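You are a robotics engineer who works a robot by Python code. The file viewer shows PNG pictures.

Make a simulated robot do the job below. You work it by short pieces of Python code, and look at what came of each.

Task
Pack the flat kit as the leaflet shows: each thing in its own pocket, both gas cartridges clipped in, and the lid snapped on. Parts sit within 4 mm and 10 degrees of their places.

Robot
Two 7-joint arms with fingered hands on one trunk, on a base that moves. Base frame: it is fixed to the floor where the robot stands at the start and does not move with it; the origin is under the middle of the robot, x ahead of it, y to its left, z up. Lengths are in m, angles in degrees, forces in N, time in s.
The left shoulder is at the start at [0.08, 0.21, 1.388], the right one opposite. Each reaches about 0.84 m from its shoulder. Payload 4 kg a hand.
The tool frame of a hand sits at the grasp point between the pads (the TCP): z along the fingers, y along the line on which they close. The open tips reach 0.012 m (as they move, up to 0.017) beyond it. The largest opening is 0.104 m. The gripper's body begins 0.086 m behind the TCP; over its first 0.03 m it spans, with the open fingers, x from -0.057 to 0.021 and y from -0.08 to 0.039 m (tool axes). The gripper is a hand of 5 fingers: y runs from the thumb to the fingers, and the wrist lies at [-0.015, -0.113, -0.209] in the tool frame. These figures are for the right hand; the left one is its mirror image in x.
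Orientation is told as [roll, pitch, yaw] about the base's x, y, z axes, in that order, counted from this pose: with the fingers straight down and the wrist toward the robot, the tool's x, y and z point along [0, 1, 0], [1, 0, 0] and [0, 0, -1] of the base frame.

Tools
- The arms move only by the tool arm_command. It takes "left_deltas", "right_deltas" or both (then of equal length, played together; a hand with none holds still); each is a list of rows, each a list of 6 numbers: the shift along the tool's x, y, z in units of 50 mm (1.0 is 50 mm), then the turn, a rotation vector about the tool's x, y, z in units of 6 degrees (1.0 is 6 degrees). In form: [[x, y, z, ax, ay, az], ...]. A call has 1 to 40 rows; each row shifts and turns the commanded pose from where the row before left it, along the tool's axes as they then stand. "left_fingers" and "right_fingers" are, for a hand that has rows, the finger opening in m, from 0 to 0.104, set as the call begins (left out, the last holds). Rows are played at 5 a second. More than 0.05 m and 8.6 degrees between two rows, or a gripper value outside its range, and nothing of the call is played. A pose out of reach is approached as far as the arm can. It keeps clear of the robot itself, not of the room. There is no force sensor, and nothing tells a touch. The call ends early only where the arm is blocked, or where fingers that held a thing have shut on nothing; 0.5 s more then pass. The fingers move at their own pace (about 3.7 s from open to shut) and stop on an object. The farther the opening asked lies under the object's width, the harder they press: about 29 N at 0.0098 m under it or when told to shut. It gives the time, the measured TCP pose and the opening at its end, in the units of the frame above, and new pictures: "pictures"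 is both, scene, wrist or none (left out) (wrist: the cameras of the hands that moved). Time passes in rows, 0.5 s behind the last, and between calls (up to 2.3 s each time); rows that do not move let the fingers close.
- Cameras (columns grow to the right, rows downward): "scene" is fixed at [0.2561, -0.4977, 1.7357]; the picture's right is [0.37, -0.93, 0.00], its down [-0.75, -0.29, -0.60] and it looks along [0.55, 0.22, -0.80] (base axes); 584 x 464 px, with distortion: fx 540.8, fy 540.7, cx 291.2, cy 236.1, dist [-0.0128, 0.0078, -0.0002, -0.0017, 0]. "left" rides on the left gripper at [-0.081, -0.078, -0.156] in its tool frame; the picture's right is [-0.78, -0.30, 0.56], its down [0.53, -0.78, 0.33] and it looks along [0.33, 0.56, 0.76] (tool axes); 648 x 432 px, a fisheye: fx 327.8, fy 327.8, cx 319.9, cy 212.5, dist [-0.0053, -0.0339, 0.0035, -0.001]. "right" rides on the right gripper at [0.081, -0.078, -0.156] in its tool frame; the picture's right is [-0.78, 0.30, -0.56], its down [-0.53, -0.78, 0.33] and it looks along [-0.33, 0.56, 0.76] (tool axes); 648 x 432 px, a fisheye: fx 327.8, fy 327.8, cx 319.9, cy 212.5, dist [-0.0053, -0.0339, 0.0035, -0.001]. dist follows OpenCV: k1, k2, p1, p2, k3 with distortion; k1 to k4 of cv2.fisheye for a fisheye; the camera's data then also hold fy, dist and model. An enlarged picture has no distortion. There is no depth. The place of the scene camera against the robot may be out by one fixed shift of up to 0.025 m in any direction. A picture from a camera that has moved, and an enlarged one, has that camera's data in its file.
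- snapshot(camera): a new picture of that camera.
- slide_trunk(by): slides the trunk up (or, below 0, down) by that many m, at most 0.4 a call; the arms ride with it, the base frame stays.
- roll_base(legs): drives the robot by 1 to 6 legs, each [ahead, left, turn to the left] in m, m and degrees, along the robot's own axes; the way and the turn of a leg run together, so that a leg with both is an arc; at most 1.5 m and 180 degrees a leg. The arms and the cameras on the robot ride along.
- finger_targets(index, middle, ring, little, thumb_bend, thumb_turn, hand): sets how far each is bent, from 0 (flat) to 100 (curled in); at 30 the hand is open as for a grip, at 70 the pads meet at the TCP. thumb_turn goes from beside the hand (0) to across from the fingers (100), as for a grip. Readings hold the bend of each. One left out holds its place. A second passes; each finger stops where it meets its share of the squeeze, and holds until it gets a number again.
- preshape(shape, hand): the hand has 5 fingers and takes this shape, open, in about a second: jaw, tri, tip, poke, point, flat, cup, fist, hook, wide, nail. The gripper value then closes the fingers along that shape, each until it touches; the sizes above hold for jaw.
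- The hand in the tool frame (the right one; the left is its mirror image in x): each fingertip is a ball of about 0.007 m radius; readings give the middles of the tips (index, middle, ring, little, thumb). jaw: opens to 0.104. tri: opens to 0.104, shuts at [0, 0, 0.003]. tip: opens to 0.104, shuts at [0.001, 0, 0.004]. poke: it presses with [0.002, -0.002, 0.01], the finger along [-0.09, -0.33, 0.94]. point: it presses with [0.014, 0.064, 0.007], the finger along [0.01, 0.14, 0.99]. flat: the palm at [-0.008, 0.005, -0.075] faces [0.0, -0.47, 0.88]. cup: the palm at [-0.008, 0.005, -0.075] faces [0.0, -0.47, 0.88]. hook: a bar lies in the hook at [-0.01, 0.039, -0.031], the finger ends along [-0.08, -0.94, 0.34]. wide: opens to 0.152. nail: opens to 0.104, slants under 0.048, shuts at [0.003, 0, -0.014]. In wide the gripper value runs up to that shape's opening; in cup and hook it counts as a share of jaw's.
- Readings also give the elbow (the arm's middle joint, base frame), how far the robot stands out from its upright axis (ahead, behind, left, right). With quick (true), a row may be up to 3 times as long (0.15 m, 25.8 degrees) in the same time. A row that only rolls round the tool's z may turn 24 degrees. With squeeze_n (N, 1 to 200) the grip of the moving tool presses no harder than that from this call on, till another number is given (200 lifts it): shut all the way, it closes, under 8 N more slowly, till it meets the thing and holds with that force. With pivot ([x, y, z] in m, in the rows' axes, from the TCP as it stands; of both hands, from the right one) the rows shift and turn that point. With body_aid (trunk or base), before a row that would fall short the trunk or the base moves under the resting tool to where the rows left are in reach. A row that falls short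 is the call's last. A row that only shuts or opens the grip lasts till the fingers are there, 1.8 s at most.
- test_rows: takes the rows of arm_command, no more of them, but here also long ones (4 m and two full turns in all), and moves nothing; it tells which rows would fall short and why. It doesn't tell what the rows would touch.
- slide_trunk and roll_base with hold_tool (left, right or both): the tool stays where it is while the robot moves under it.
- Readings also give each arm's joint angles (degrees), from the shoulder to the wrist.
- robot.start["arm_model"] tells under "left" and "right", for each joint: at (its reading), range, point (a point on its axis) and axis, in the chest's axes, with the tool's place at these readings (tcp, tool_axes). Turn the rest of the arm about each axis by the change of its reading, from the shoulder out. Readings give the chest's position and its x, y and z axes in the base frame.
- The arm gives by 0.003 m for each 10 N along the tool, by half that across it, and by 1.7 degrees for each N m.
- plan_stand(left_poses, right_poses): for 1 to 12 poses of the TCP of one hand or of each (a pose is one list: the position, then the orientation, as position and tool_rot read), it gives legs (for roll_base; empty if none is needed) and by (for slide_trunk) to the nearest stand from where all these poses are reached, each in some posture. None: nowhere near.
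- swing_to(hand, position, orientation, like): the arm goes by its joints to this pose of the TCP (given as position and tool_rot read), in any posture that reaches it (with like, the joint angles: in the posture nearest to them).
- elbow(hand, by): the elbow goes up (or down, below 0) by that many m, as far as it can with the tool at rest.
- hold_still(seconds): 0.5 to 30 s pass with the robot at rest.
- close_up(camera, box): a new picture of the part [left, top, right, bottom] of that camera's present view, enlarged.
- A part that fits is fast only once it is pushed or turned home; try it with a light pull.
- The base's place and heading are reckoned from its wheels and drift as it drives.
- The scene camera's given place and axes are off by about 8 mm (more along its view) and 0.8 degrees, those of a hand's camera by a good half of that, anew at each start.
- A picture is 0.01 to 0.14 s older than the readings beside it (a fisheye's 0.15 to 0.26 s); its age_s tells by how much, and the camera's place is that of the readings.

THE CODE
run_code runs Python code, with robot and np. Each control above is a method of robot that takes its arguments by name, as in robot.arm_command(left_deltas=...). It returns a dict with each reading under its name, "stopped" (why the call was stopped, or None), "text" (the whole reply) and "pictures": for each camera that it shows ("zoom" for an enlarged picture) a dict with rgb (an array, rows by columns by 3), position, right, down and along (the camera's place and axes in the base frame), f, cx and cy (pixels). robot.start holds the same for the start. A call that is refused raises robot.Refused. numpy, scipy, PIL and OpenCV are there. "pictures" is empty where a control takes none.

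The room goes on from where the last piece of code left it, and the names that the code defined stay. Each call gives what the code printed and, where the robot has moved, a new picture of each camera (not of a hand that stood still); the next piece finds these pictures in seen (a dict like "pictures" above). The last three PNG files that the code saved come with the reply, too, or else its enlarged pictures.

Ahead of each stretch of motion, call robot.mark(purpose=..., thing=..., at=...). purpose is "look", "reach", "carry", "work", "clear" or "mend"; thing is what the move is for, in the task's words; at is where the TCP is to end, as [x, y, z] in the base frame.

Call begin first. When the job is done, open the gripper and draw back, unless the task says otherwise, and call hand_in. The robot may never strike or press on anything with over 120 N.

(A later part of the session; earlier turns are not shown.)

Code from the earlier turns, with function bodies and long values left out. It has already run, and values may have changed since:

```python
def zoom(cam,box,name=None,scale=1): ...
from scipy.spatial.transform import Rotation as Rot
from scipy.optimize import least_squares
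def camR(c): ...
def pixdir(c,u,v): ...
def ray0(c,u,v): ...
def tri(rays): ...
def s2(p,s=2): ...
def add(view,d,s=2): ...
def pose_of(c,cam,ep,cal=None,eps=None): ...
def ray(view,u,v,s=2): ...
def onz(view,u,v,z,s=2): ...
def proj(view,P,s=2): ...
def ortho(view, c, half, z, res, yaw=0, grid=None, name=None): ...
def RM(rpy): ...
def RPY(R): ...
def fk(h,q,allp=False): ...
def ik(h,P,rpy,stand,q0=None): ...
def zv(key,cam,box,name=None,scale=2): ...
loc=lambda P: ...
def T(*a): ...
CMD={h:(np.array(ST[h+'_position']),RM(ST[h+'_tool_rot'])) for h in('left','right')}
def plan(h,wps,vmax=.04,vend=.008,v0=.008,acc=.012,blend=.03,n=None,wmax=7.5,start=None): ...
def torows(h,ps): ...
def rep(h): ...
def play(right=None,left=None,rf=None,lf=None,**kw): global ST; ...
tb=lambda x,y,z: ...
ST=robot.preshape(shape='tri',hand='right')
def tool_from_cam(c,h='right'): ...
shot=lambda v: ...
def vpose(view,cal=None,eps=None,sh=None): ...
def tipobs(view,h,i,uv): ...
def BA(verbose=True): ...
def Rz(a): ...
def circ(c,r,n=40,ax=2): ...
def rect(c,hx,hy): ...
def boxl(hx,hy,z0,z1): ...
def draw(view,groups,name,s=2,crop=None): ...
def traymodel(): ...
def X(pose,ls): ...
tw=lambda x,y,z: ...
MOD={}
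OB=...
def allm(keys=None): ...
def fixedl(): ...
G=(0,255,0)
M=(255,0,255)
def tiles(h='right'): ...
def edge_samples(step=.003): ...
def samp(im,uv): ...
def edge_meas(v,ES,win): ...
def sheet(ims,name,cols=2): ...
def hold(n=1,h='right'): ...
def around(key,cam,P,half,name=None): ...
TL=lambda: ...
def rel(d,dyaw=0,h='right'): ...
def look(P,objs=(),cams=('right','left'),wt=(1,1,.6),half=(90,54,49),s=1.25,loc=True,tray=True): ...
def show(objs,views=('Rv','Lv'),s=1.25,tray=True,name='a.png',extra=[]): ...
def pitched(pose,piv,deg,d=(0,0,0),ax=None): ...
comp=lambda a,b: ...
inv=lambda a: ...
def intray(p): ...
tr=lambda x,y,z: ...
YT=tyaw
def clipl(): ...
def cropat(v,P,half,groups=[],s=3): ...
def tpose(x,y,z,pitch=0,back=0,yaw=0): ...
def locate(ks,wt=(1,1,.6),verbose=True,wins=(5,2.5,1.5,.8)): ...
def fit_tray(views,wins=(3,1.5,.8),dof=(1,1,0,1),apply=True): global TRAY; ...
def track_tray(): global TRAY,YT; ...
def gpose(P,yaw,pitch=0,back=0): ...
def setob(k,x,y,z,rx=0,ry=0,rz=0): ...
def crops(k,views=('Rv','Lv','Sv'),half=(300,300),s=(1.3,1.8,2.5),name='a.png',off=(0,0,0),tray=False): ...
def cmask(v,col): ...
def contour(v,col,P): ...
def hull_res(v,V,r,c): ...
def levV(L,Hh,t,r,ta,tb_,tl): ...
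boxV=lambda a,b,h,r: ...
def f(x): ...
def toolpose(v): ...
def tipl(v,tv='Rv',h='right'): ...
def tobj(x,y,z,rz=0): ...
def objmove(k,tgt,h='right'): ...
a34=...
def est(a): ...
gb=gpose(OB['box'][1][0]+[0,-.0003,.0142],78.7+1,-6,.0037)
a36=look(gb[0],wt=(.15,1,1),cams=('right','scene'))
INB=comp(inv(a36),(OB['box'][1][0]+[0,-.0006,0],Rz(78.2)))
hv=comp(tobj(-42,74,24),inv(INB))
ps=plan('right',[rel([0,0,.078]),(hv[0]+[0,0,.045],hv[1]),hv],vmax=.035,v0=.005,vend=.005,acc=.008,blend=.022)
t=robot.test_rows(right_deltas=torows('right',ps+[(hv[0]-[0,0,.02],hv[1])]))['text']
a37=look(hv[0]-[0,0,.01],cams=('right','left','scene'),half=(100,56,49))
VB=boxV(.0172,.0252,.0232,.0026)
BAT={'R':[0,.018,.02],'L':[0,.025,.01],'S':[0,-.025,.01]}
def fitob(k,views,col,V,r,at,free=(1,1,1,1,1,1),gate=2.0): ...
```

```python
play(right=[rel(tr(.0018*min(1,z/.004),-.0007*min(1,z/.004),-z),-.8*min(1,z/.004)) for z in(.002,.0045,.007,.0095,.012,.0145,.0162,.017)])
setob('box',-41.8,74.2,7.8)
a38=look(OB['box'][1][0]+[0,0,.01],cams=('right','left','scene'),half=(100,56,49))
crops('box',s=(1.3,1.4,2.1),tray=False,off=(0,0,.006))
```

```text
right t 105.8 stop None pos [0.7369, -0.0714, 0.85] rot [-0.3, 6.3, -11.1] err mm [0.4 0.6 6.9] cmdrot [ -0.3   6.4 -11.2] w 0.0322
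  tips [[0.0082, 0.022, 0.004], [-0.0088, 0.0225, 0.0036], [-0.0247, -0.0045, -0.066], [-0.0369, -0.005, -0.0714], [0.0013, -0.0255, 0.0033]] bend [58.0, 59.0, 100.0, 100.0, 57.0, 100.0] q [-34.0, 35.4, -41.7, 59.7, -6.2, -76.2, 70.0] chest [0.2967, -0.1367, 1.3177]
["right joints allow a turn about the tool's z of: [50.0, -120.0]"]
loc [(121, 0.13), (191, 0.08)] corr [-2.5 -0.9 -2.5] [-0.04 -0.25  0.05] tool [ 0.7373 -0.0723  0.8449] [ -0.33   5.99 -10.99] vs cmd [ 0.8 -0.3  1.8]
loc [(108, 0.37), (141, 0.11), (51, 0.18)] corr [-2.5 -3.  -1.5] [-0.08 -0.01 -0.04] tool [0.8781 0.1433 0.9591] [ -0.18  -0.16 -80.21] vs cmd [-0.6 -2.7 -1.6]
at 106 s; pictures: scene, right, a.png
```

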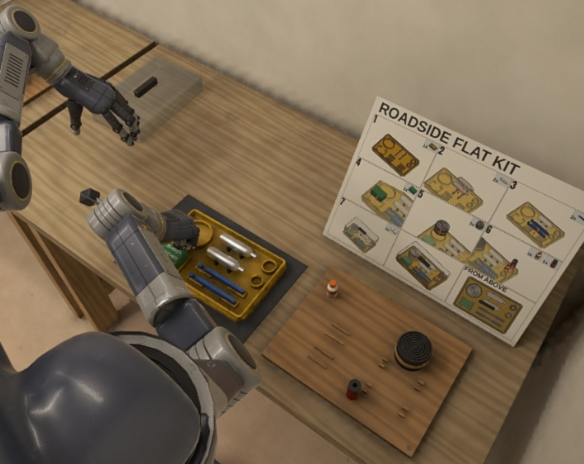

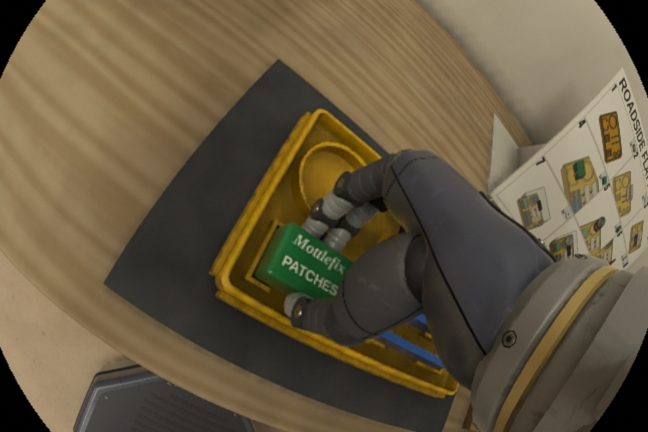

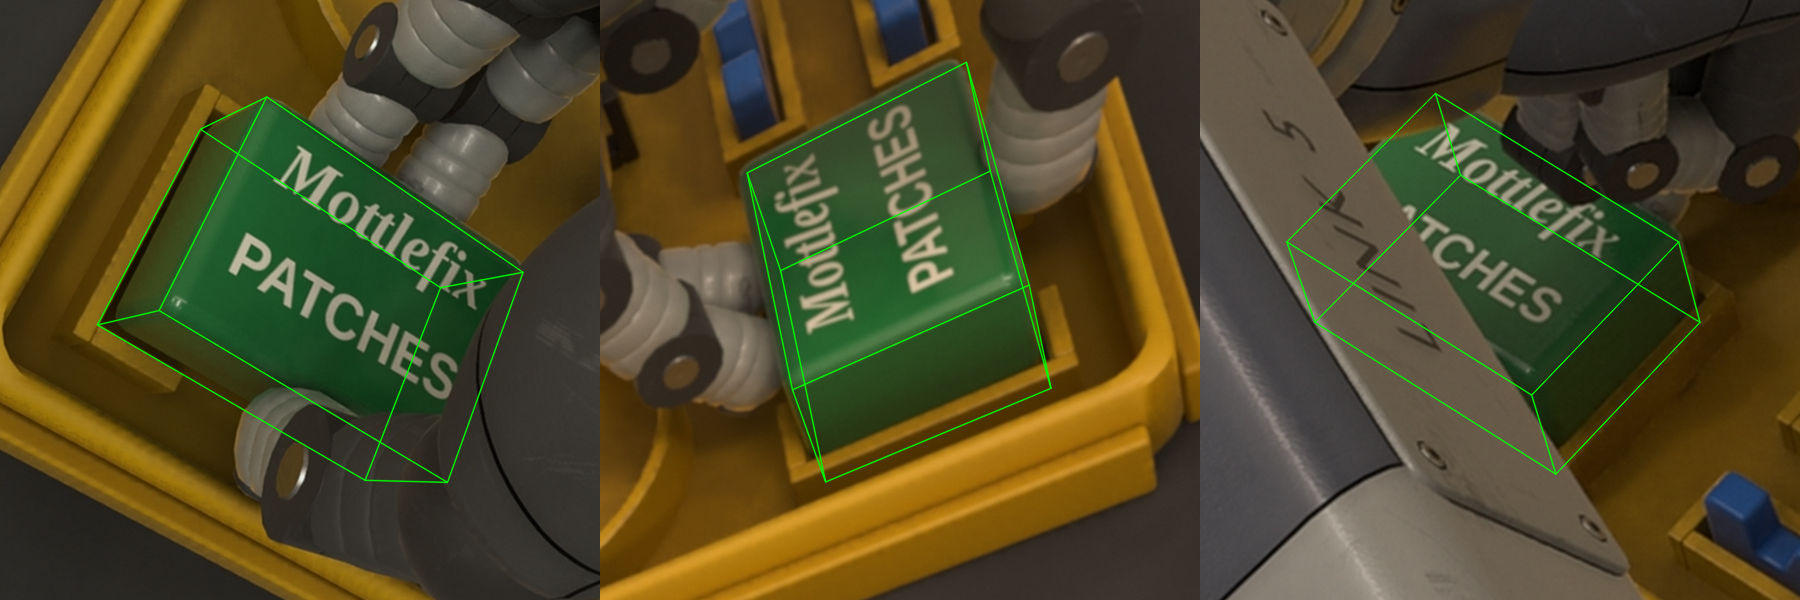

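```python
robot.mark(purpose='clear',thing='patch box',at=list(CMD['right'][0]+[0,0,.03]))
play(right=[rel([0,0,z]) for z in(.001,.002,.0025,.003,.003)],rf=.042)
assert ST['right_fingertips'][0][1]-ST['right_fingertips'][4][1]>.052
CMD['right']=(CMD['right'][0]+[.0005,0,0],CMD['right'][1])
play(right=[rel([0,0,z]) for z in(.005,.014)])
MOD['tube']=[circ([0,0,0],.029),circ([0,0,.0405],.029),circ([0,0,.0405],.004)]
gt=gpose(OB['tube'][1][0]+[0,0,.028],YT,0,.0037)
robot.mark(purpose='reach',thing='rolled inner tube',at=list(gt[0]))
ps=plan('right',[rel([0,0,.055]),(gt[0]+[0,0,.06],gt[1]),(gt[0]+[0,0,.035],gt[1])],vmax=.04,v0=.01,vend=.005,acc=.008,blend=.025)
play(right=ps,rf=.072)
track_tray()
a39=look(gt[0],wt=(.15,1,1),cams=('right',),half=(110,56,49))
setob('box',-42,74,5.3)
sheet([draw('Rv',[(allm(['tube']),G),(tipl('Rv'),M)],None,s=1.05),draw('St',[(allm(['box']),G)],None,s=1.5)],'a.png')
```

```text
right t 107.3 stop None pos [0.7358, -0.0704, 0.8514] rot [-0.3, 6.5, -11.0] err mm [-0.7  1.6  5.3] cmdrot [ -0.3   6.4 -11.2] w 0.0424
  tips [[0.0092, 0.0282, 0.0043], [-0.009, 0.0279, 0.0027], [-0.0253, -0.0071, -0.0583], [-0.0366, -0.0067, -0.0668], [-0.0003, -0.0305, 0.003]] bend [53.0, 54.0, 98.0, 100.0, 53.0, 100.0] q [-33.9, 35.4, -41.6, 60.1, -6.1, -76.6, 69.8] chest [0.2973, -0.1365, 1.3177]
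["right joints allow a turn about the tool's z of: [50.0, -120.0]"]
right t 108.2 stop None pos [0.7365, -0.0713, 0.8661] rot [-0.2, 6.4, -11.0] err mm [-0.5  0.7  6. ] cmdrot [ -0.3   6.4 -11.2] w 0.0423
  tips [[0.0092, 0.0282, 0.0043], [-0.009, 0.0279, 0.0027], [-0.0248, -0.0068, -0.0565], [-0.0363, -0.0082, -0.0616], [0.0005, -0.0287, 0.0028]] bend [53.0, 54.0, 95.0, 97.0, 54.0, 100.0] q [-33.6, 35.8, -41.3, 62.3, -5.8, -78.8, 68.8] chest [0.2972, -0.1365, 1.3177]
["right joints allow a turn about the tool's z of: [60.0, -130.0]"]
right t 112.2 stop None pos [0.7103, -0.5579, 0.898] rot [0.3, 0.3, -12.0] err mm [-3.8  0.5  3.2] cmdrot [  0.   0. -12.] w 0.0717
  tips [[0.0085, 0.043, 0.0039], [-0.0077, 0.0435, 0.0042], [-0.0257, -0.0072, -0.0556], [-0.0364, -0.0094, -0.0627], [0.0001, -0.0437, 0.0032]] bend [42.0, 43.0, 95.0, 96.0, 43.0, 99.0] q [36.1, 13.3, -19.1, 90.4, 16.7, -68.1, -19.6] chest [0.2962, -0.1386, 1.3177]
["right joints allow a turn about the tool's z of: [190.0, -160.0]"]
tray n 178 med 0.17 shift (array([0.1, 0.4, 0. ]), array([ 0. ,  0. , -0.1]))
moved (array([0. , 0.1, 0. ]), array([ 0.,  0., -0.]))
loc [(20, 0.4), (23, 0.09), (138, 0.11)] corr [ 0.4 -2.  -0.6] [ 0.16 -0.07  0.25] tool [ 0.7141 -0.559   0.8941] [  0.54   0.27 -11.85] vs cmd [-0.  -0.6 -0.7]
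at 112 s; pictures: scene, right, a.png
```

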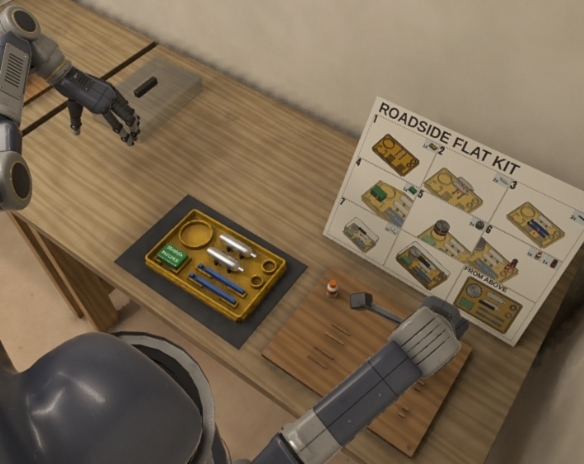

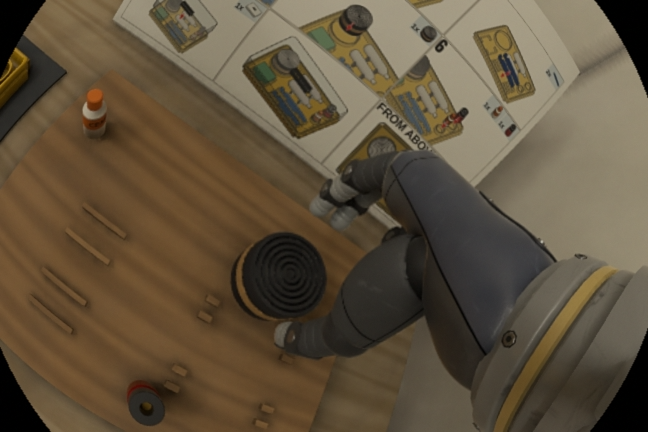

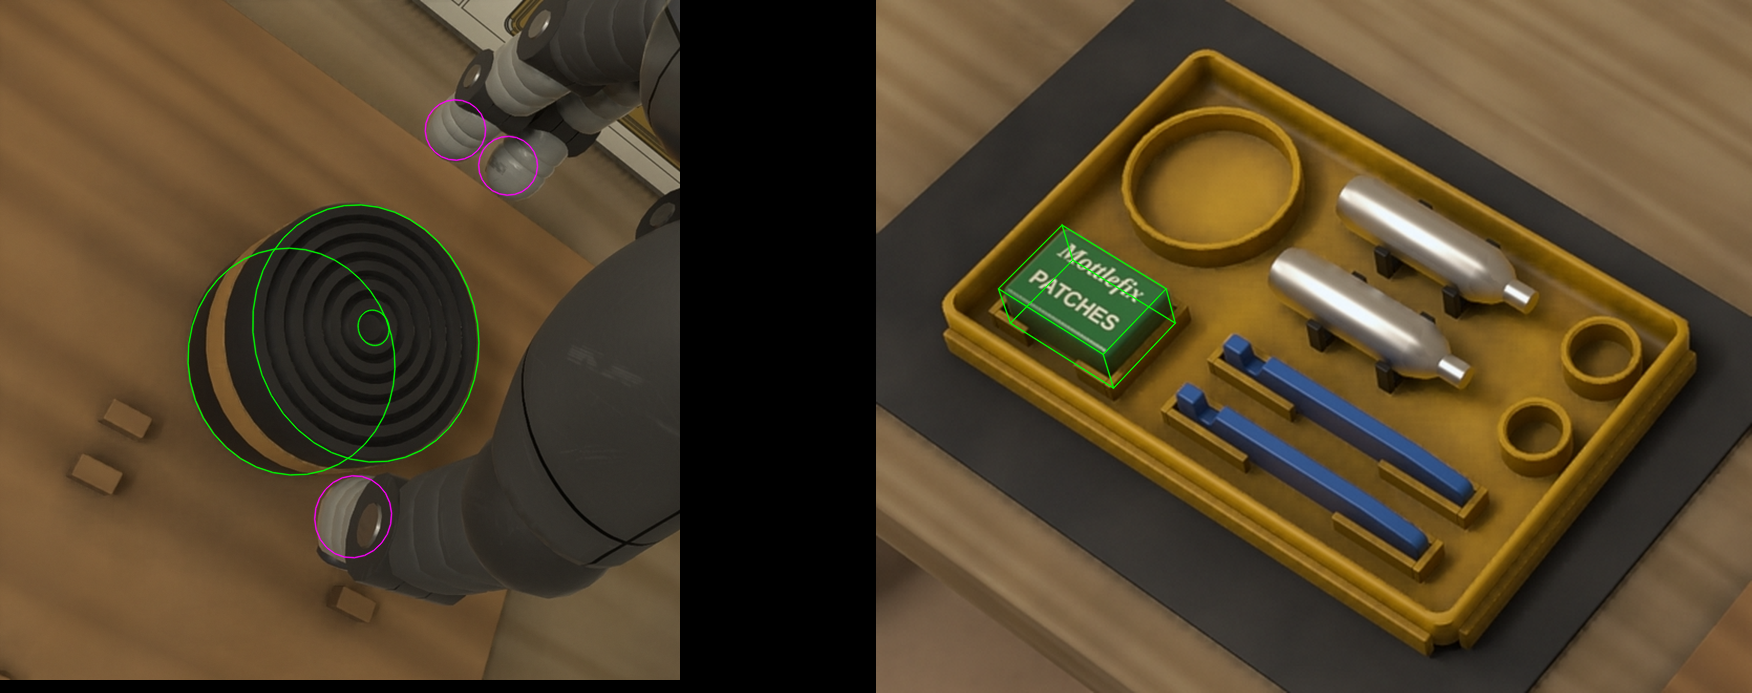

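```python
CMD['right']=est(a39)
play(right=plan('right',[(gt[0]+[0,0,.022],gt[1]),gt],vmax=.01,v0=.004,vend=.003,acc=.003,blend=.005))
play(right=hold(1),rf=.04,squeeze_n=9)
a40=look(gt[0],wt=(.15,1,1),cams=('right',),half=(110,56,49))
im0=draw('Rv',[(allm(['tube']),G)],'b.png',s=.9)
assert .05<ST['right_width']<.06
CMD['right']=est(a40);INT=comp(inv(CMD['right']),(OB['tube'][1][0],Rz(YT)))
hv=comp(tobj(29,74,25),inv(INT));print(hv[0],RPY(hv[1]))
robot.mark(purpose='carry',thing='rolled inner tube',at=list(hv[0]-[0,0,.02]))
ps=plan('right',[rel([0,0,.07]),(hv[0]+[0,0,.045],hv[1]),hv],vmax=.035,v0=.005,vend=.005,acc=.008,blend=.022)
t=robot.test_rows(right_deltas=torows('right',ps+[(hv[0]-[0,0,.02],hv[1])]))['text'];assert 'every row' in t
play(right=ps)
a41=look(hv[0]-[0,0,.015],cams=('right','left','scene'),half=(110,62,49))
OB['tube']=('tube',comp(est(a41),INT));print(intray(OB['tube'][1]))
crops('tube',s=(1.3,1.25,1.9),tray=True,off=(0,0,.015))
```

```text
right t 113.7 stop None pos [0.7116, -0.5578, 0.8641] rot [-0.1, 0.1, -11.9] err mm [-2.5  0.6  4.3] cmdrot [  0.   0. -12.] w 0.0717
  tips [[0.0085, 0.043, 0.0039], [-0.0077, 0.0435, 0.0042], [-0.0257, -0.0072, -0.0556], [-0.0364, -0.0094, -0.0627], [0.0001, -0.0437, 0.0032]] bend [42.0, 43.0, 95.0, 96.0, 43.0, 99.0] q [35.8, 11.4, -19.0, 85.7, 16.5, -61.5, -21.6] chest [0.2962, -0.1386, 1.3177]
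["right joints allow a turn about the tool's z of: [180.0, -140.0]"]
right t 115.0 stop None pos [0.7117, -0.5581, 0.8637] rot [-0.1, 0.0, -11.9] err mm [-2.4  0.3  3.9] cmdrot [  0.   0. -12.] w 0.0534
  tips [[0.0087, 0.033, 0.0036], [-0.0077, 0.0339, 0.0047], [-0.0249, -0.0069, -0.0611], [-0.0358, -0.0074, -0.0671], [0.0005, -0.0355, 0.0028]] bend [49.0, 49.0, 99.0, 100.0, 50.0, 100.0] q [35.9, 11.4, -19.0, 85.7, 16.6, -61.4, -21.6] chest [0.2963, -0.1387, 1.3177]
["right joints allow a turn about the tool's z of: [180.0, -140.0]"]
loc [(8, 0.61), (19, 0.09), (124, 0.1)] corr [-1.  -1.9 -1.5] [0.14 0.01 0.14] tool [ 0.7145 -0.5582  0.8592] [ -0.07   0.01 -11.89] vs cmd [ 0.4  0.2 -0.6]
[ 0.8042 -0.0851  0.8754] [ -0.0679   0.0128 -11.8858]
right t 119.7 stop None pos [0.8066, -0.0826, 0.8794] rot [-0.1, -0.4, -12.1] err mm [2.4 2.5 4. ] cmdrot [ -0.1   0.  -11.9] w 0.0531
  tips [[0.0087, 0.033, 0.0036], [-0.0084, 0.0343, 0.0036], [-0.0256, -0.0035, -0.0656], [-0.0365, -0.0059, -0.0709], [0.0005, -0.0355, 0.0028]] bend [49.0, 49.0, 100.0, 100.0, 51.0, 100.0] q [-34.0, 41.4, -38.8, 53.0, -10.0, -71.5, 68.5] chest [0.2973, -0.1366, 1.3183]
["right joints allow a turn about the tool's z of: [40.0, -110.0]"]
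loc [(104, 0.23), (186, 0.09), (11, 0.14)] corr [-4.   0.  -1.3] [-0.2  -0.05  0.06] tool [ 0.8055 -0.0841  0.8736] [ -0.3   -0.47 -12.09] vs cmd [ 1.3  1.  -1.9]
loc [(70, 0.38), (113, 0.1), (17, 0.17)] corr [-2.2 -2.9 -1.7] [-0.04 -0.07 -0.  ] tool [0.878  0.1435 0.9588] [ -0.21  -0.21 -80.14] vs cmd [-0.8 -2.4 -1.9]
(array([30.3, 75.1, 23.9]), array([-0.2, -0.5, -0.2]))
at 120 s; pictures: scene, right, b.png, a.png
```

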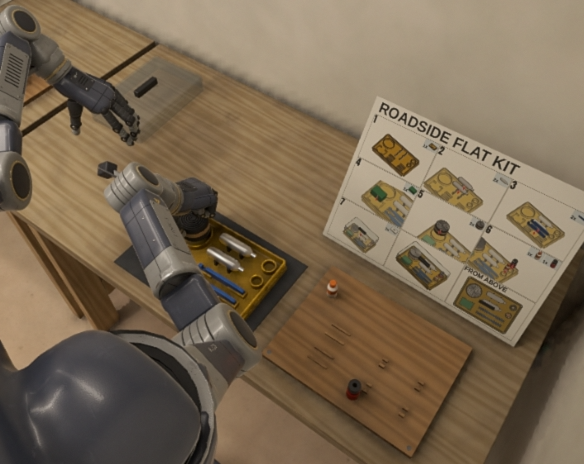

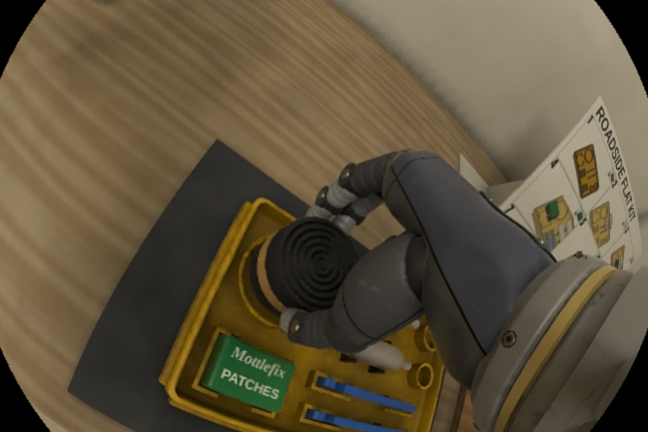

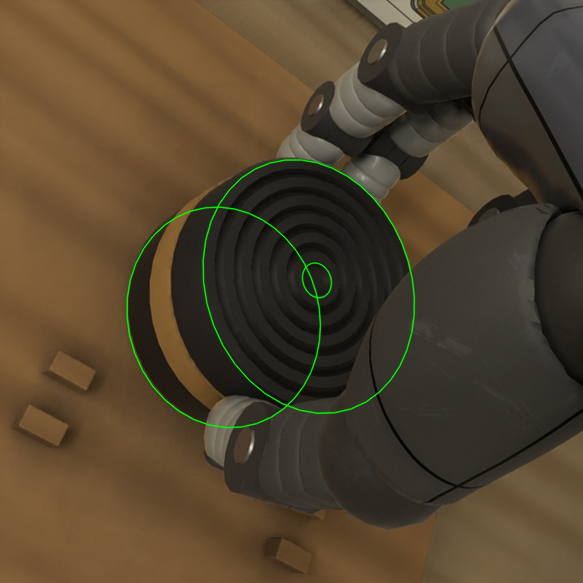

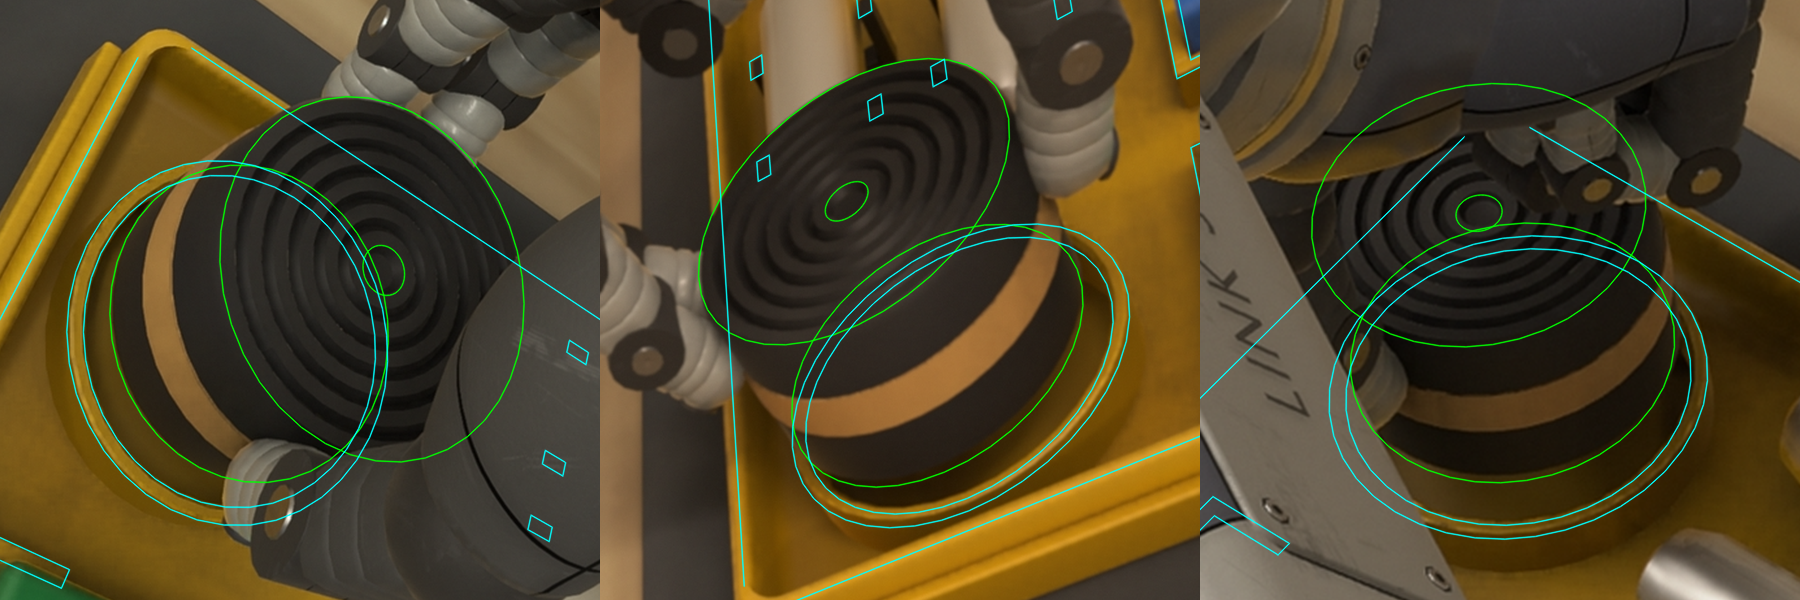

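```python
def sink(dx,dy,dz,dyaw=0,zc=.004):
    zs=[.002,.0045];
    while zs[-1]<dz-.0035: zs.append(zs[-1]+.0028)
    zs+=[(zs[-1]+dz*2)/3,dz]
    return [rel(tr(dx*min(1,z/zc),dy*min(1,z/zc),-z),dyaw*min(1,z/zc)) for z in zs]
play(right=sink(-.0014,-.001,.0192))
setob('tube',29,74,5.3)
a42=look(OB['tube'][1][0]+[0,0,.02],cams=('right','left','scene'),half=(110,62,49))
crops('tube',s=(1.3,1.25,1.9),tray=False,off=(0,0,.02))
```

```text
right t 121.6 stop None pos [0.8043, -0.0845, 0.858] rot [-0.1, -0.3, -12.1] err mm [1.7 1.2 1.8] cmdrot [ -0.1   0.  -11.9] w 0.0533
  tips [[0.0087, 0.033, 0.0036], [-0.0084, 0.0343, 0.0036], [-0.0256, -0.0035, -0.0656], [-0.0365, -0.0059, -0.0709], [0.0005, -0.0355, 0.0028]] bend [49.0, 49.0, 100.0, 100.0, 51.0, 100.0] q [-34.6, 40.7, -39.0, 50.0, -10.8, -68.4, 70.1] chest [0.2972, -0.1368, 1.3183]
["right joints allow a turn about the tool's z of: [40.0, -110.0]"]
loc [(92, 0.28), (159, 0.09), (6, 0.3)] corr [-2.5  0.7  0.4] [-0.14 -0.09  0.04] tool [ 0.8045 -0.0854  0.8551] [ -0.32  -0.39 -12.1 ] vs cmd [ 1.9  0.3 -1.1]
loc [(71, 0.35), (103, 0.09), (15, 0.17)] corr [-1.6 -3.1 -1.2] [ 0.05 -0.01 -0.03] tool [0.8784 0.1433 0.9591] [ -0.25  -0.1  -80.17] vs cmd [-0.4 -2.6 -1.5]
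at 122 s; pictures: scene, right, a.png
```

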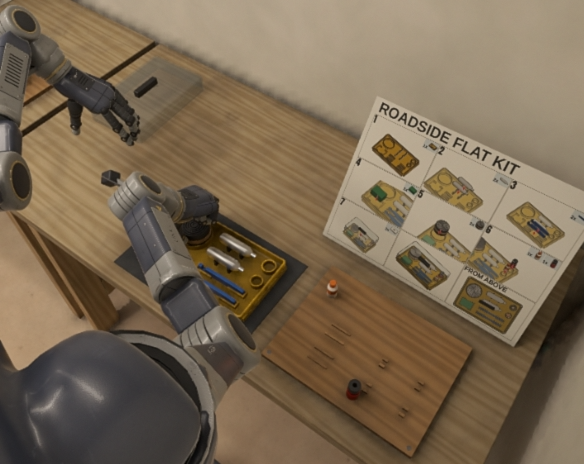

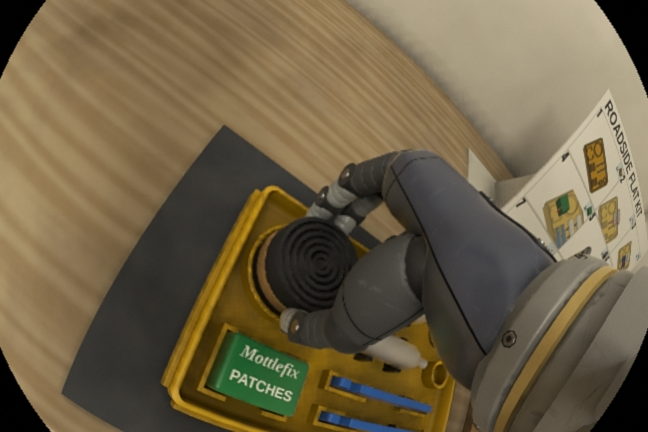

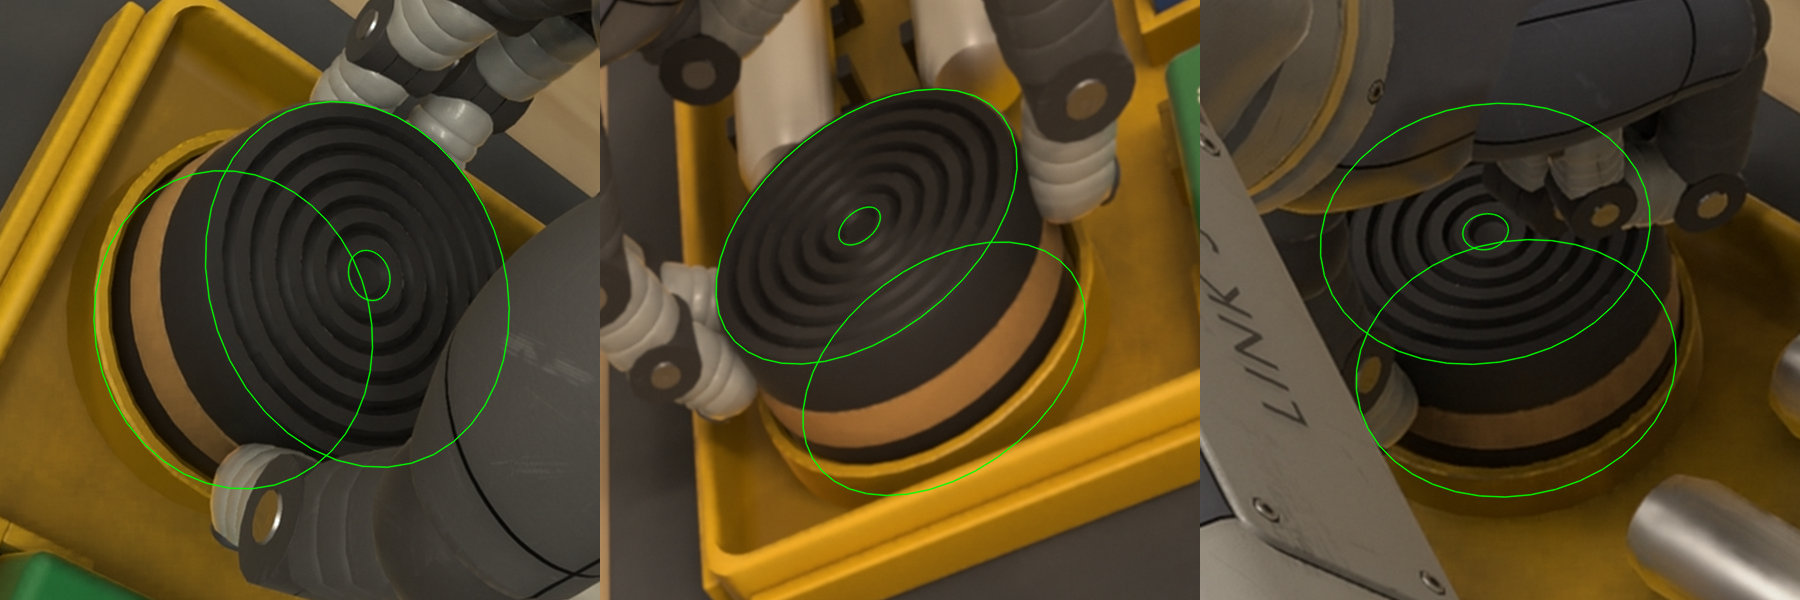

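```python
robot.mark(purpose='clear',thing='rolled inner tube',at=list(CMD['right'][0]+[0,0,.03]))
play(right=hold(4)+[rel([0,0,z]) for z in(.003,.01,.02,.03)],rf=.068)
CMD['right']=(CMD['right'][0]+[.001,0,-.001],CMD['right'][1])
gc=gpose(OB['cem'][1][0]+[0,0,.022]+tr(-.001,0,0),YT,0,.0037)
robot.mark(purpose='reach',thing='cement bottle',at=list(gc[0]))
ps=plan('right',[rel([0,0,.03]),(gc[0]+[0,0,.062],gc[1]),(gc[0]+[0,0,.04],gc[1])],vmax=.04,v0=.01,vend=.005,acc=.008,blend=.025)
play(right=ps,rf=.032)
track_tray()
a43=look(gc[0],wt=(.15,1,1),cams=('right',),half=(90,56,49))
sheet([draw('Rv',[(allm(['cem']),G),(tipl('Rv'),M)],None,s=1.05),draw('St',[(allm(['tube']),G)],None,s=1.4)],'a.png')
```

```text
right t 124.4 stop None pos [0.8033, -0.0843, 0.8875] rot [-0.1, -0.4, -12.1] err mm [0.7 1.4 1.3] cmdrot [ -0.1   0.  -11.9] w 0.0685
  tips [[0.0094, 0.0405, 0.0036], [-0.0097, 0.0411, 0.0045], [-0.0253, -0.0073, -0.0565], [-0.0359, -0.0075, -0.0615], [0.0001, -0.0421, 0.003]] bend [44.0, 44.0, 95.0, 96.0, 44.0, 99.0] q [-32.9, 41.6, -40.2, 55.1, -9.1, -73.3, 68.2] chest [0.2971, -0.1367, 1.3188]
["right joints allow a turn about the tool's z of: [50.0, -120.0]"]
right t 127.4 stop None pos [0.7755, -0.3853, 0.8972] rot [0.0, -0.2, -12.6] err mm [-2.2  1.7  3.4] cmdrot [  0.   0. -12.] w 0.0331
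  tips [[0.0081, 0.0219, 0.0043], [-0.0087, 0.0233, 0.0042], [-0.0249, -0.0065, -0.055], [-0.0364, -0.0084, -0.0614], [0.0, -0.0237, 0.0027]] bend [58.0, 58.0, 95.0, 96.0, 58.0, 100.0] q [14.6, 15.4, -32.5, 89.4, -2.8, -66.6, 18.2] chest [0.2966, -0.1388, 1.319]
["right joints allow a turn about the tool's z of: [150.0, -160.0]"]
tray n 162 med 0.18 shift (array([0.1, 0.3, 0. ]), array([ 0. ,  0. , -0.1]))
moved (array([ 0., -0.,  0.]), array([ 0.,  0., -0.]))
loc [(70, 0.46), (89, 0.06), (103, 0.16)] corr [-1.4 -1.3 -1.8] [ 0.16 -0.06  0.12] tool [ 0.777  -0.387   0.8936] [  0.05  -0.24 -12.4 ] vs cmd [-0.8 -0.  -0.2]
at 127 s; pictures: scene, right, a.png
```

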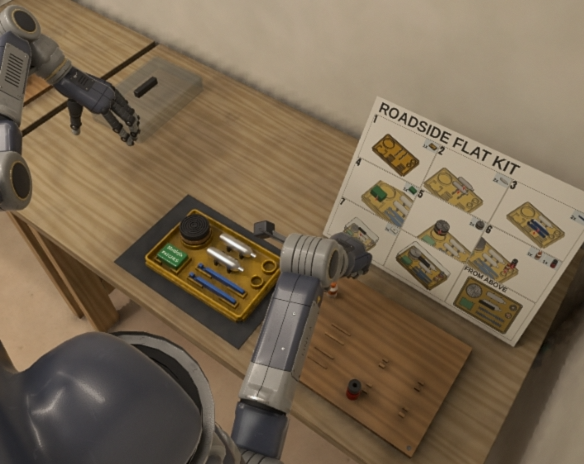

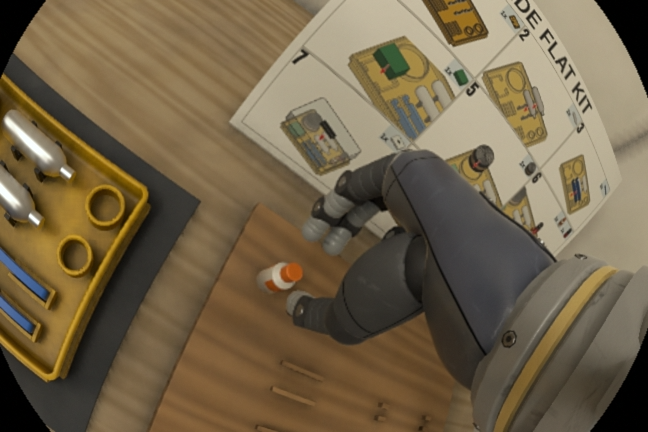

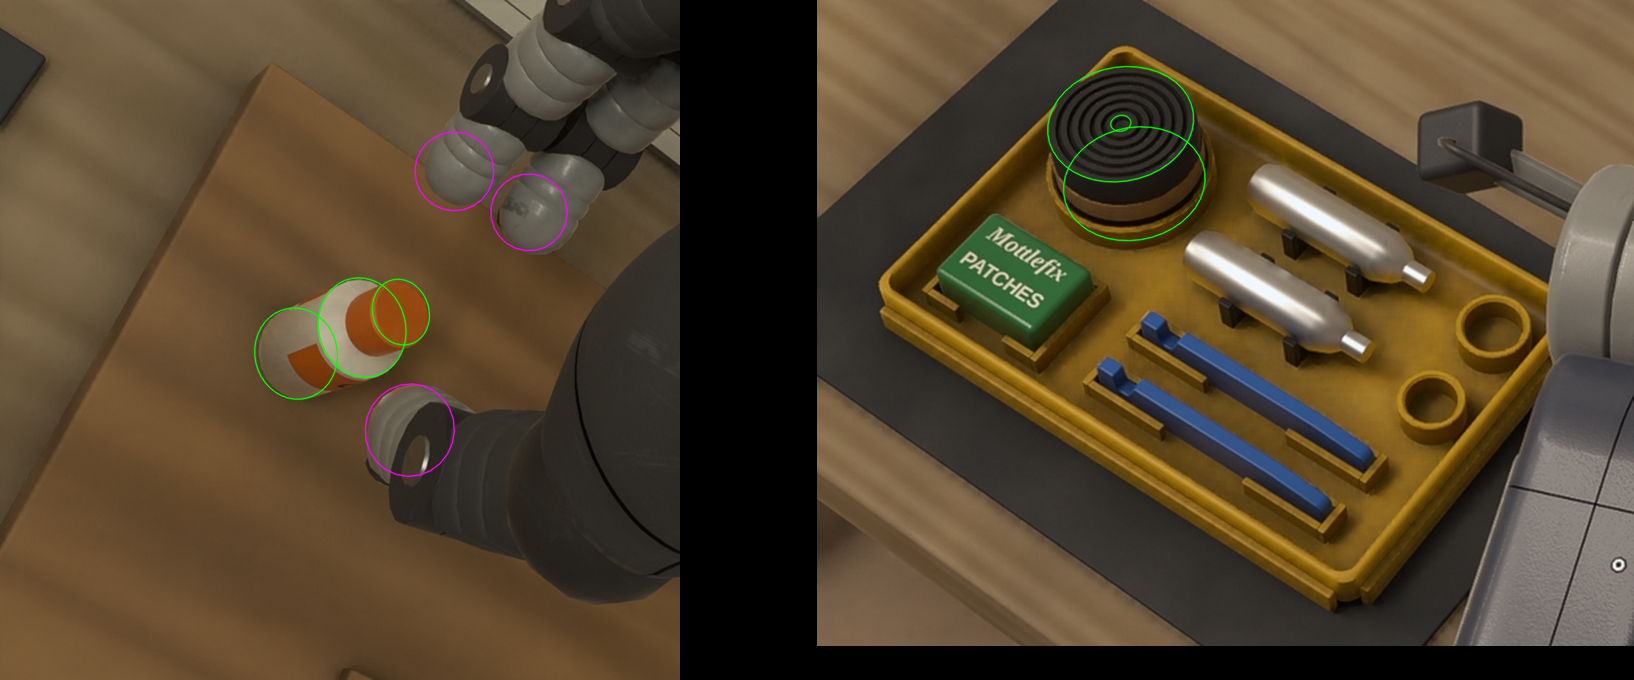

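```python
CMD['right']=est(a43)
gc=gpose(OB['cem'][1][0]+[0,0,.0215]+tr(-.0008,.0004,0),YT,0,.0037)
play(right=plan('right',[(gc[0]+[0,0,.03],gc[1]),gc],vmax=.01,v0=.004,vend=.003,acc=.003,blend=.005))
a44=locate(tiles(),wt=(.15,1,1));assert np.abs(est(a44)[0]-gc[0]).max()<.0025
play(right=hold(1),rf=.004,squeeze_n=5)
a44=look(gc[0],wt=(.15,1,1),cams=('right','scene'),half=(70,56,49))
show(['cem'],('Rv','Sv'),s=1,tray=False)
```

```text
right t 129.1 stop None pos [0.776, -0.3859, 0.8594] rot [-0.4, 0.2, -12.1] err mm [-2.   0.7  6.1] cmdrot [  0.    0.  -12.1] w 0.0331
  tips [[0.0081, 0.0219, 0.0043], [-0.0087, 0.0233, 0.0042], [-0.0249, -0.0065, -0.055], [-0.0364, -0.0084, -0.0614], [0.0, -0.0237, 0.0027]] bend [58.0, 58.0, 95.0, 96.0, 58.0, 100.0] q [14.3, 14.1, -32.4, 83.2, -3.7, -59.7, 18.3] chest [0.2966, -0.1388, 1.319]
["right joints allow a turn about the tool's z of: [130.0, -140.0]"]
loc [(73, 0.39), (76, 0.04), (91, 0.13)] corr [-1.7 -0.2 -1.9] [0.04 0.02 0.13] tool [ 0.7776 -0.3868  0.8529] [ -0.35   0.18 -11.95] vs cmd [-0.4 -0.2 -0.4]
right t 130.8 stop None pos [0.7761, -0.3858, 0.8596] rot [-0.4, 0.1, -12.0] err mm [-1.9  0.8  6.3] cmdrot [  0.    0.  -12.1] w 0.0143
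  tips [[0.0092, 0.0135, 0.0035], [-0.0092, 0.0127, 0.0029], [-0.0243, -0.0071, -0.0607], [-0.0358, -0.0081, -0.066], [0.0, -0.0139, 0.0028]] bend [65.0, 65.0, 98.0, 99.0, 65.0, 100.0] q [14.3, 14.1, -32.5, 83.2, -3.7, -59.7, 18.3] chest [0.2966, -0.1388, 1.319]
["right joints allow a turn about the tool's z of: [130.0, -140.0]"]
loc [(76, 0.41), (72, 0.01), (90, 0.1)] corr [-1.3  0.  -1.2] [0.03 0.01 0.1 ] tool [ 0.7783 -0.3865  0.8538] [ -0.35   0.16 -11.96] vs cmd [0.3 0.2 0.5]
at 131 s; pictures: scene, right, a.png
```

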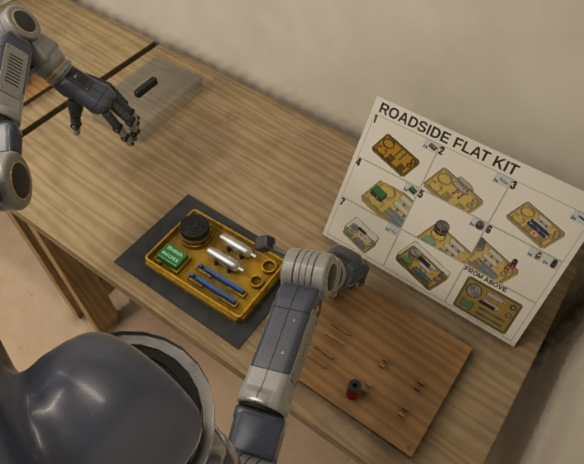

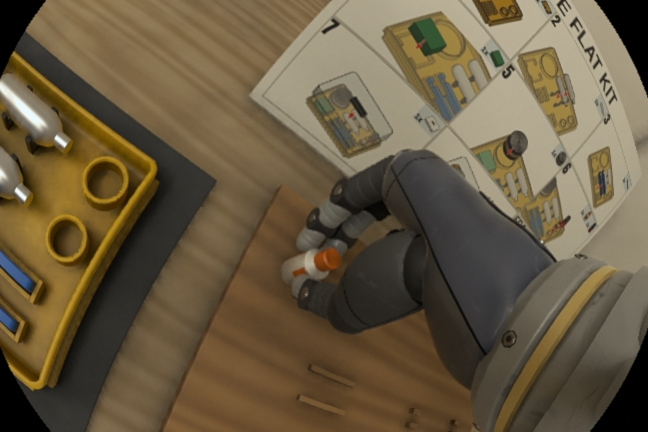

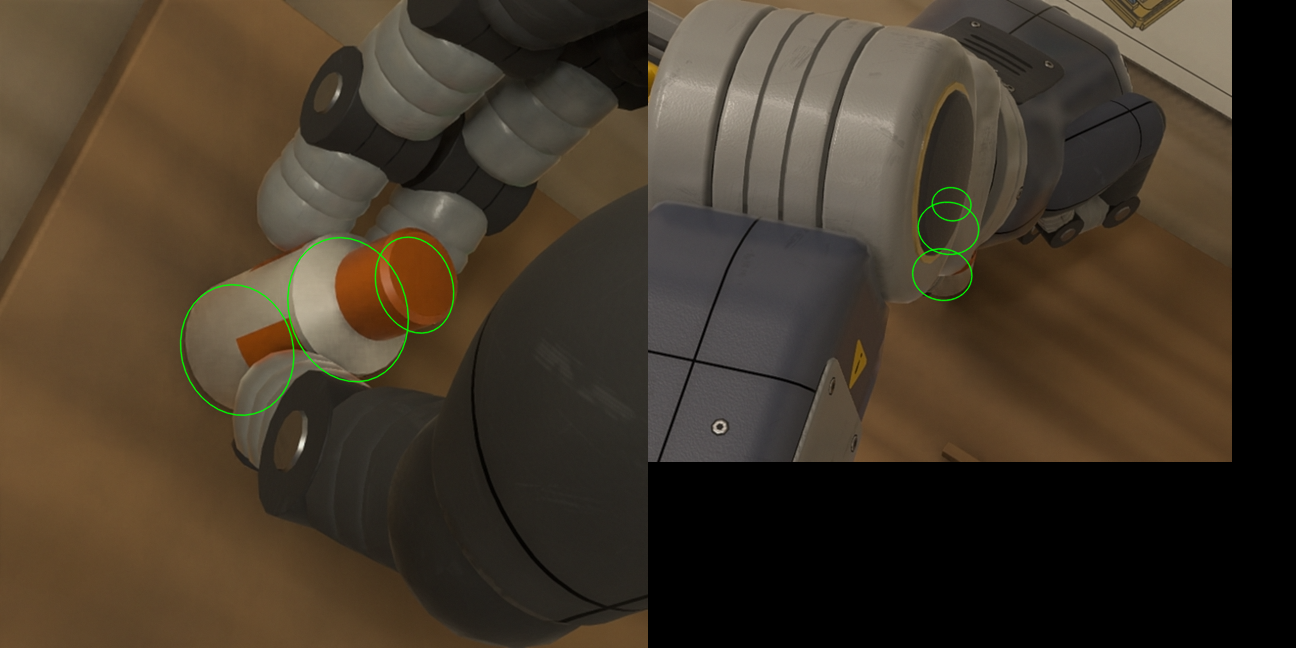

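```python
CMD['right']=a44;INC=comp(inv(a44),(OB['cem'][1][0]+tr(.0006,0,0),Rz(YT)))
hv=comp(tobj(8,-94,25),inv(INC));print(hv[0],RPY(hv[1]))
robot.mark(purpose='carry',thing='cement bottle',at=list(hv[0]-[0,0,.02]))
ps=plan('right',[rel([0,0,.04]),(hv[0]+[0,0,.025],hv[1]),hv],vmax=.03,v0=.005,vend=.004,acc=.007,blend=.018)
play(right=ps)
a45=look(hv[0]-[0,0,.012],cams=('right','left','scene'),half=(80,54,49))
OB['cem']=('cem',comp(a45,INC));print(intray(OB['cem'][1]))
crops('cem',s=(1.3,2.2,2.8),tray=True,off=(0,0,.015))
```

```text
[ 0.7471 -0.2444  0.8699] [ -0.352    0.1554 -11.9569]
right t 133.4 stop None pos [0.7461, -0.2438, 0.8751] rot [-0.4, 0.1, -12.1] err mm [-1.   0.6  5.2] cmdrot [ -0.4   0.2 -12. ] w 0.0137
  tips [[0.0092, 0.0124, 0.0043], [-0.0092, 0.0134, 0.0038], [-0.0252, -0.006, -0.0644], [-0.0366, -0.0057, -0.0697], [0.0, -0.0139, 0.0028]] bend [65.0, 66.0, 100.0, 100.0, 65.0, 100.0] q [-2.5, 15.0, -42.0, 87.0, -15.8, -71.2, 45.2] chest [0.2966, -0.1384, 1.3187]
["right joints allow a turn about the tool's z of: [140.0, -190.0]"]
loc [(141, 0.18), (199, 0.1), (44, 0.51)] corr [-2.2 -1.7  1.2] [ 0.18 -0.08  0.16] tool [ 0.7472 -0.2444  0.8715] [ -0.28   0.1  -11.9 ] vs cmd [ 0.  -0.   1.6]
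loc [(142, 0.32), (148, 0.11), (48, 0.15)] corr [-1.1 -3.1 -1.5] [ 0.    0.04 -0.07] tool [0.8786 0.1431 0.959 ] [ -0.3   -0.14 -80.21] vs cmd [-0.1 -2.8 -1.7]
(array([  8.1, -94. ,  26.6]), array([ 0.1, -0.1,  0.1]))
at 133 s; pictures: scene, right, a.png
```

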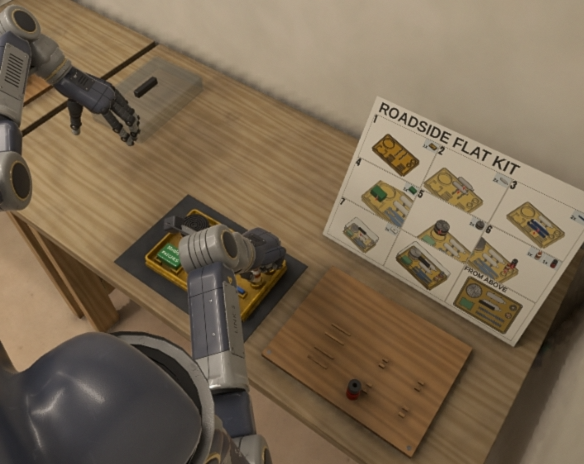

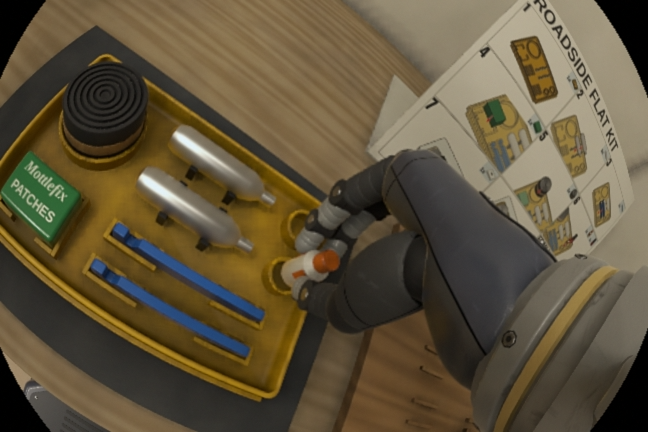

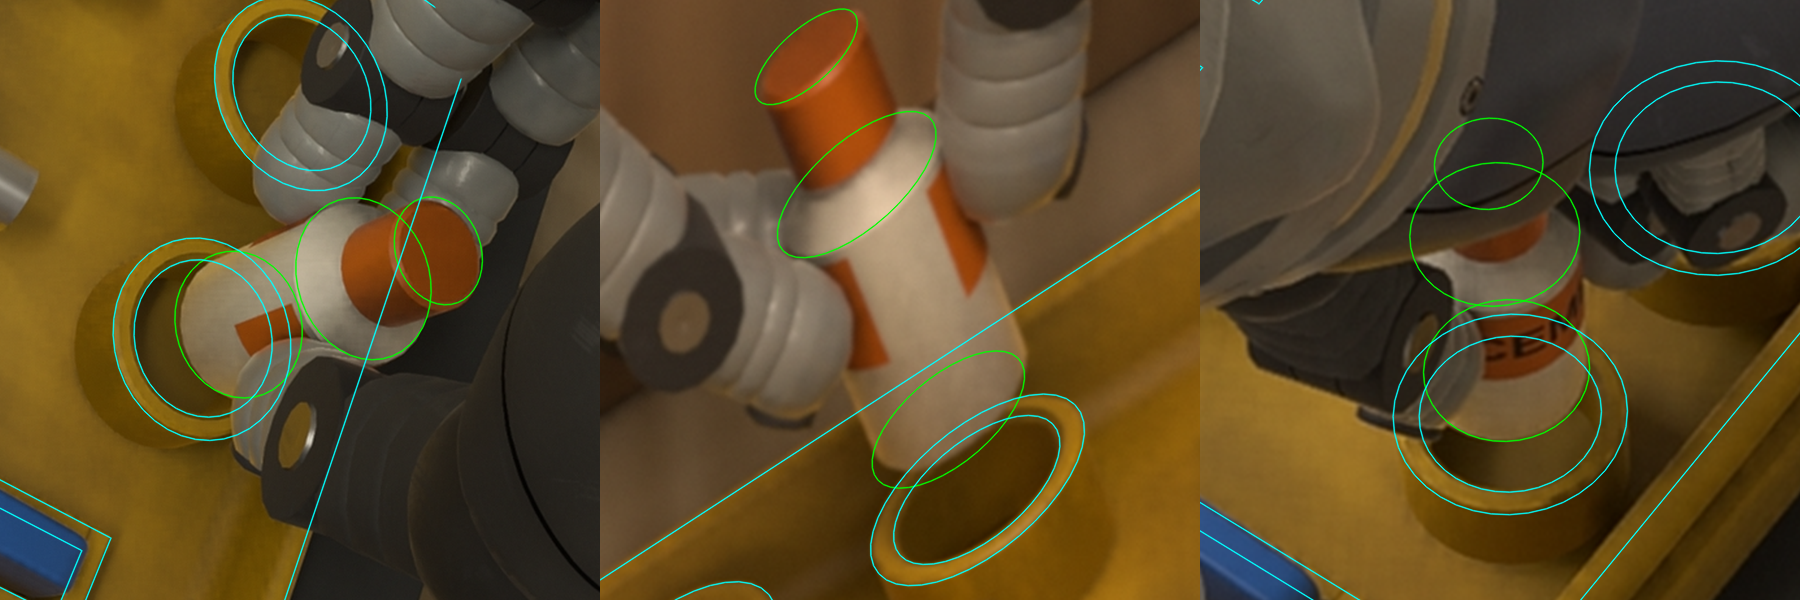

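```python
play(right=sink(0,0,.0205))
setob('cem',8,-94,5.3)
a46=look(OB['cem'][1][0]+[0,0,.02],cams=('right','left','scene'),half=(80,54,49))
crops('cem',s=(1.3,2.2,2.8),tray=False,off=(0,0,.02))
```

```text
right t 135.4 stop None pos [0.745, -0.2424, 0.8539] rot [-0.4, 0.1, -12.0] err mm [-2.1  2.   4.5] cmdrot [ -0.4   0.2 -12. ] w 0.0136
  tips [[0.0092, 0.0124, 0.0043], [-0.0092, 0.0134, 0.0038], [-0.0245, -0.0054, -0.0641], [-0.0366, -0.0057, -0.0697], [0.0014, -0.0135, 0.002]] bend [65.0, 66.0, 100.0, 100.0, 65.0, 100.0] q [-2.5, 14.0, -42.0, 83.9, -16.8, -67.6, 46.5] chest [0.2967, -0.1384, 1.3187]
["right joints allow a turn about the tool's z of: [130.0, -170.0]"]
loc [(140, 0.21), (183, 0.08), (27, 0.45)] corr [-1.9 -2.3 -0.1] [ 0.1  -0.08  0.13] tool [ 0.7469 -0.2443  0.851 ] [ -0.26   0.1  -11.92] vs cmd [-0.2  0.1  1.6]
loc [(122, 0.32), (145, 0.1), (55, 0.17)] corr [-1.3 -2.9 -1.6] [-0.01  0.03 -0.06] tool [0.8786 0.1432 0.9589] [ -0.3   -0.16 -80.2 ] vs cmd [-0.2 -2.7 -1.8]
at 135 s; pictures: scene, right, a.png
```

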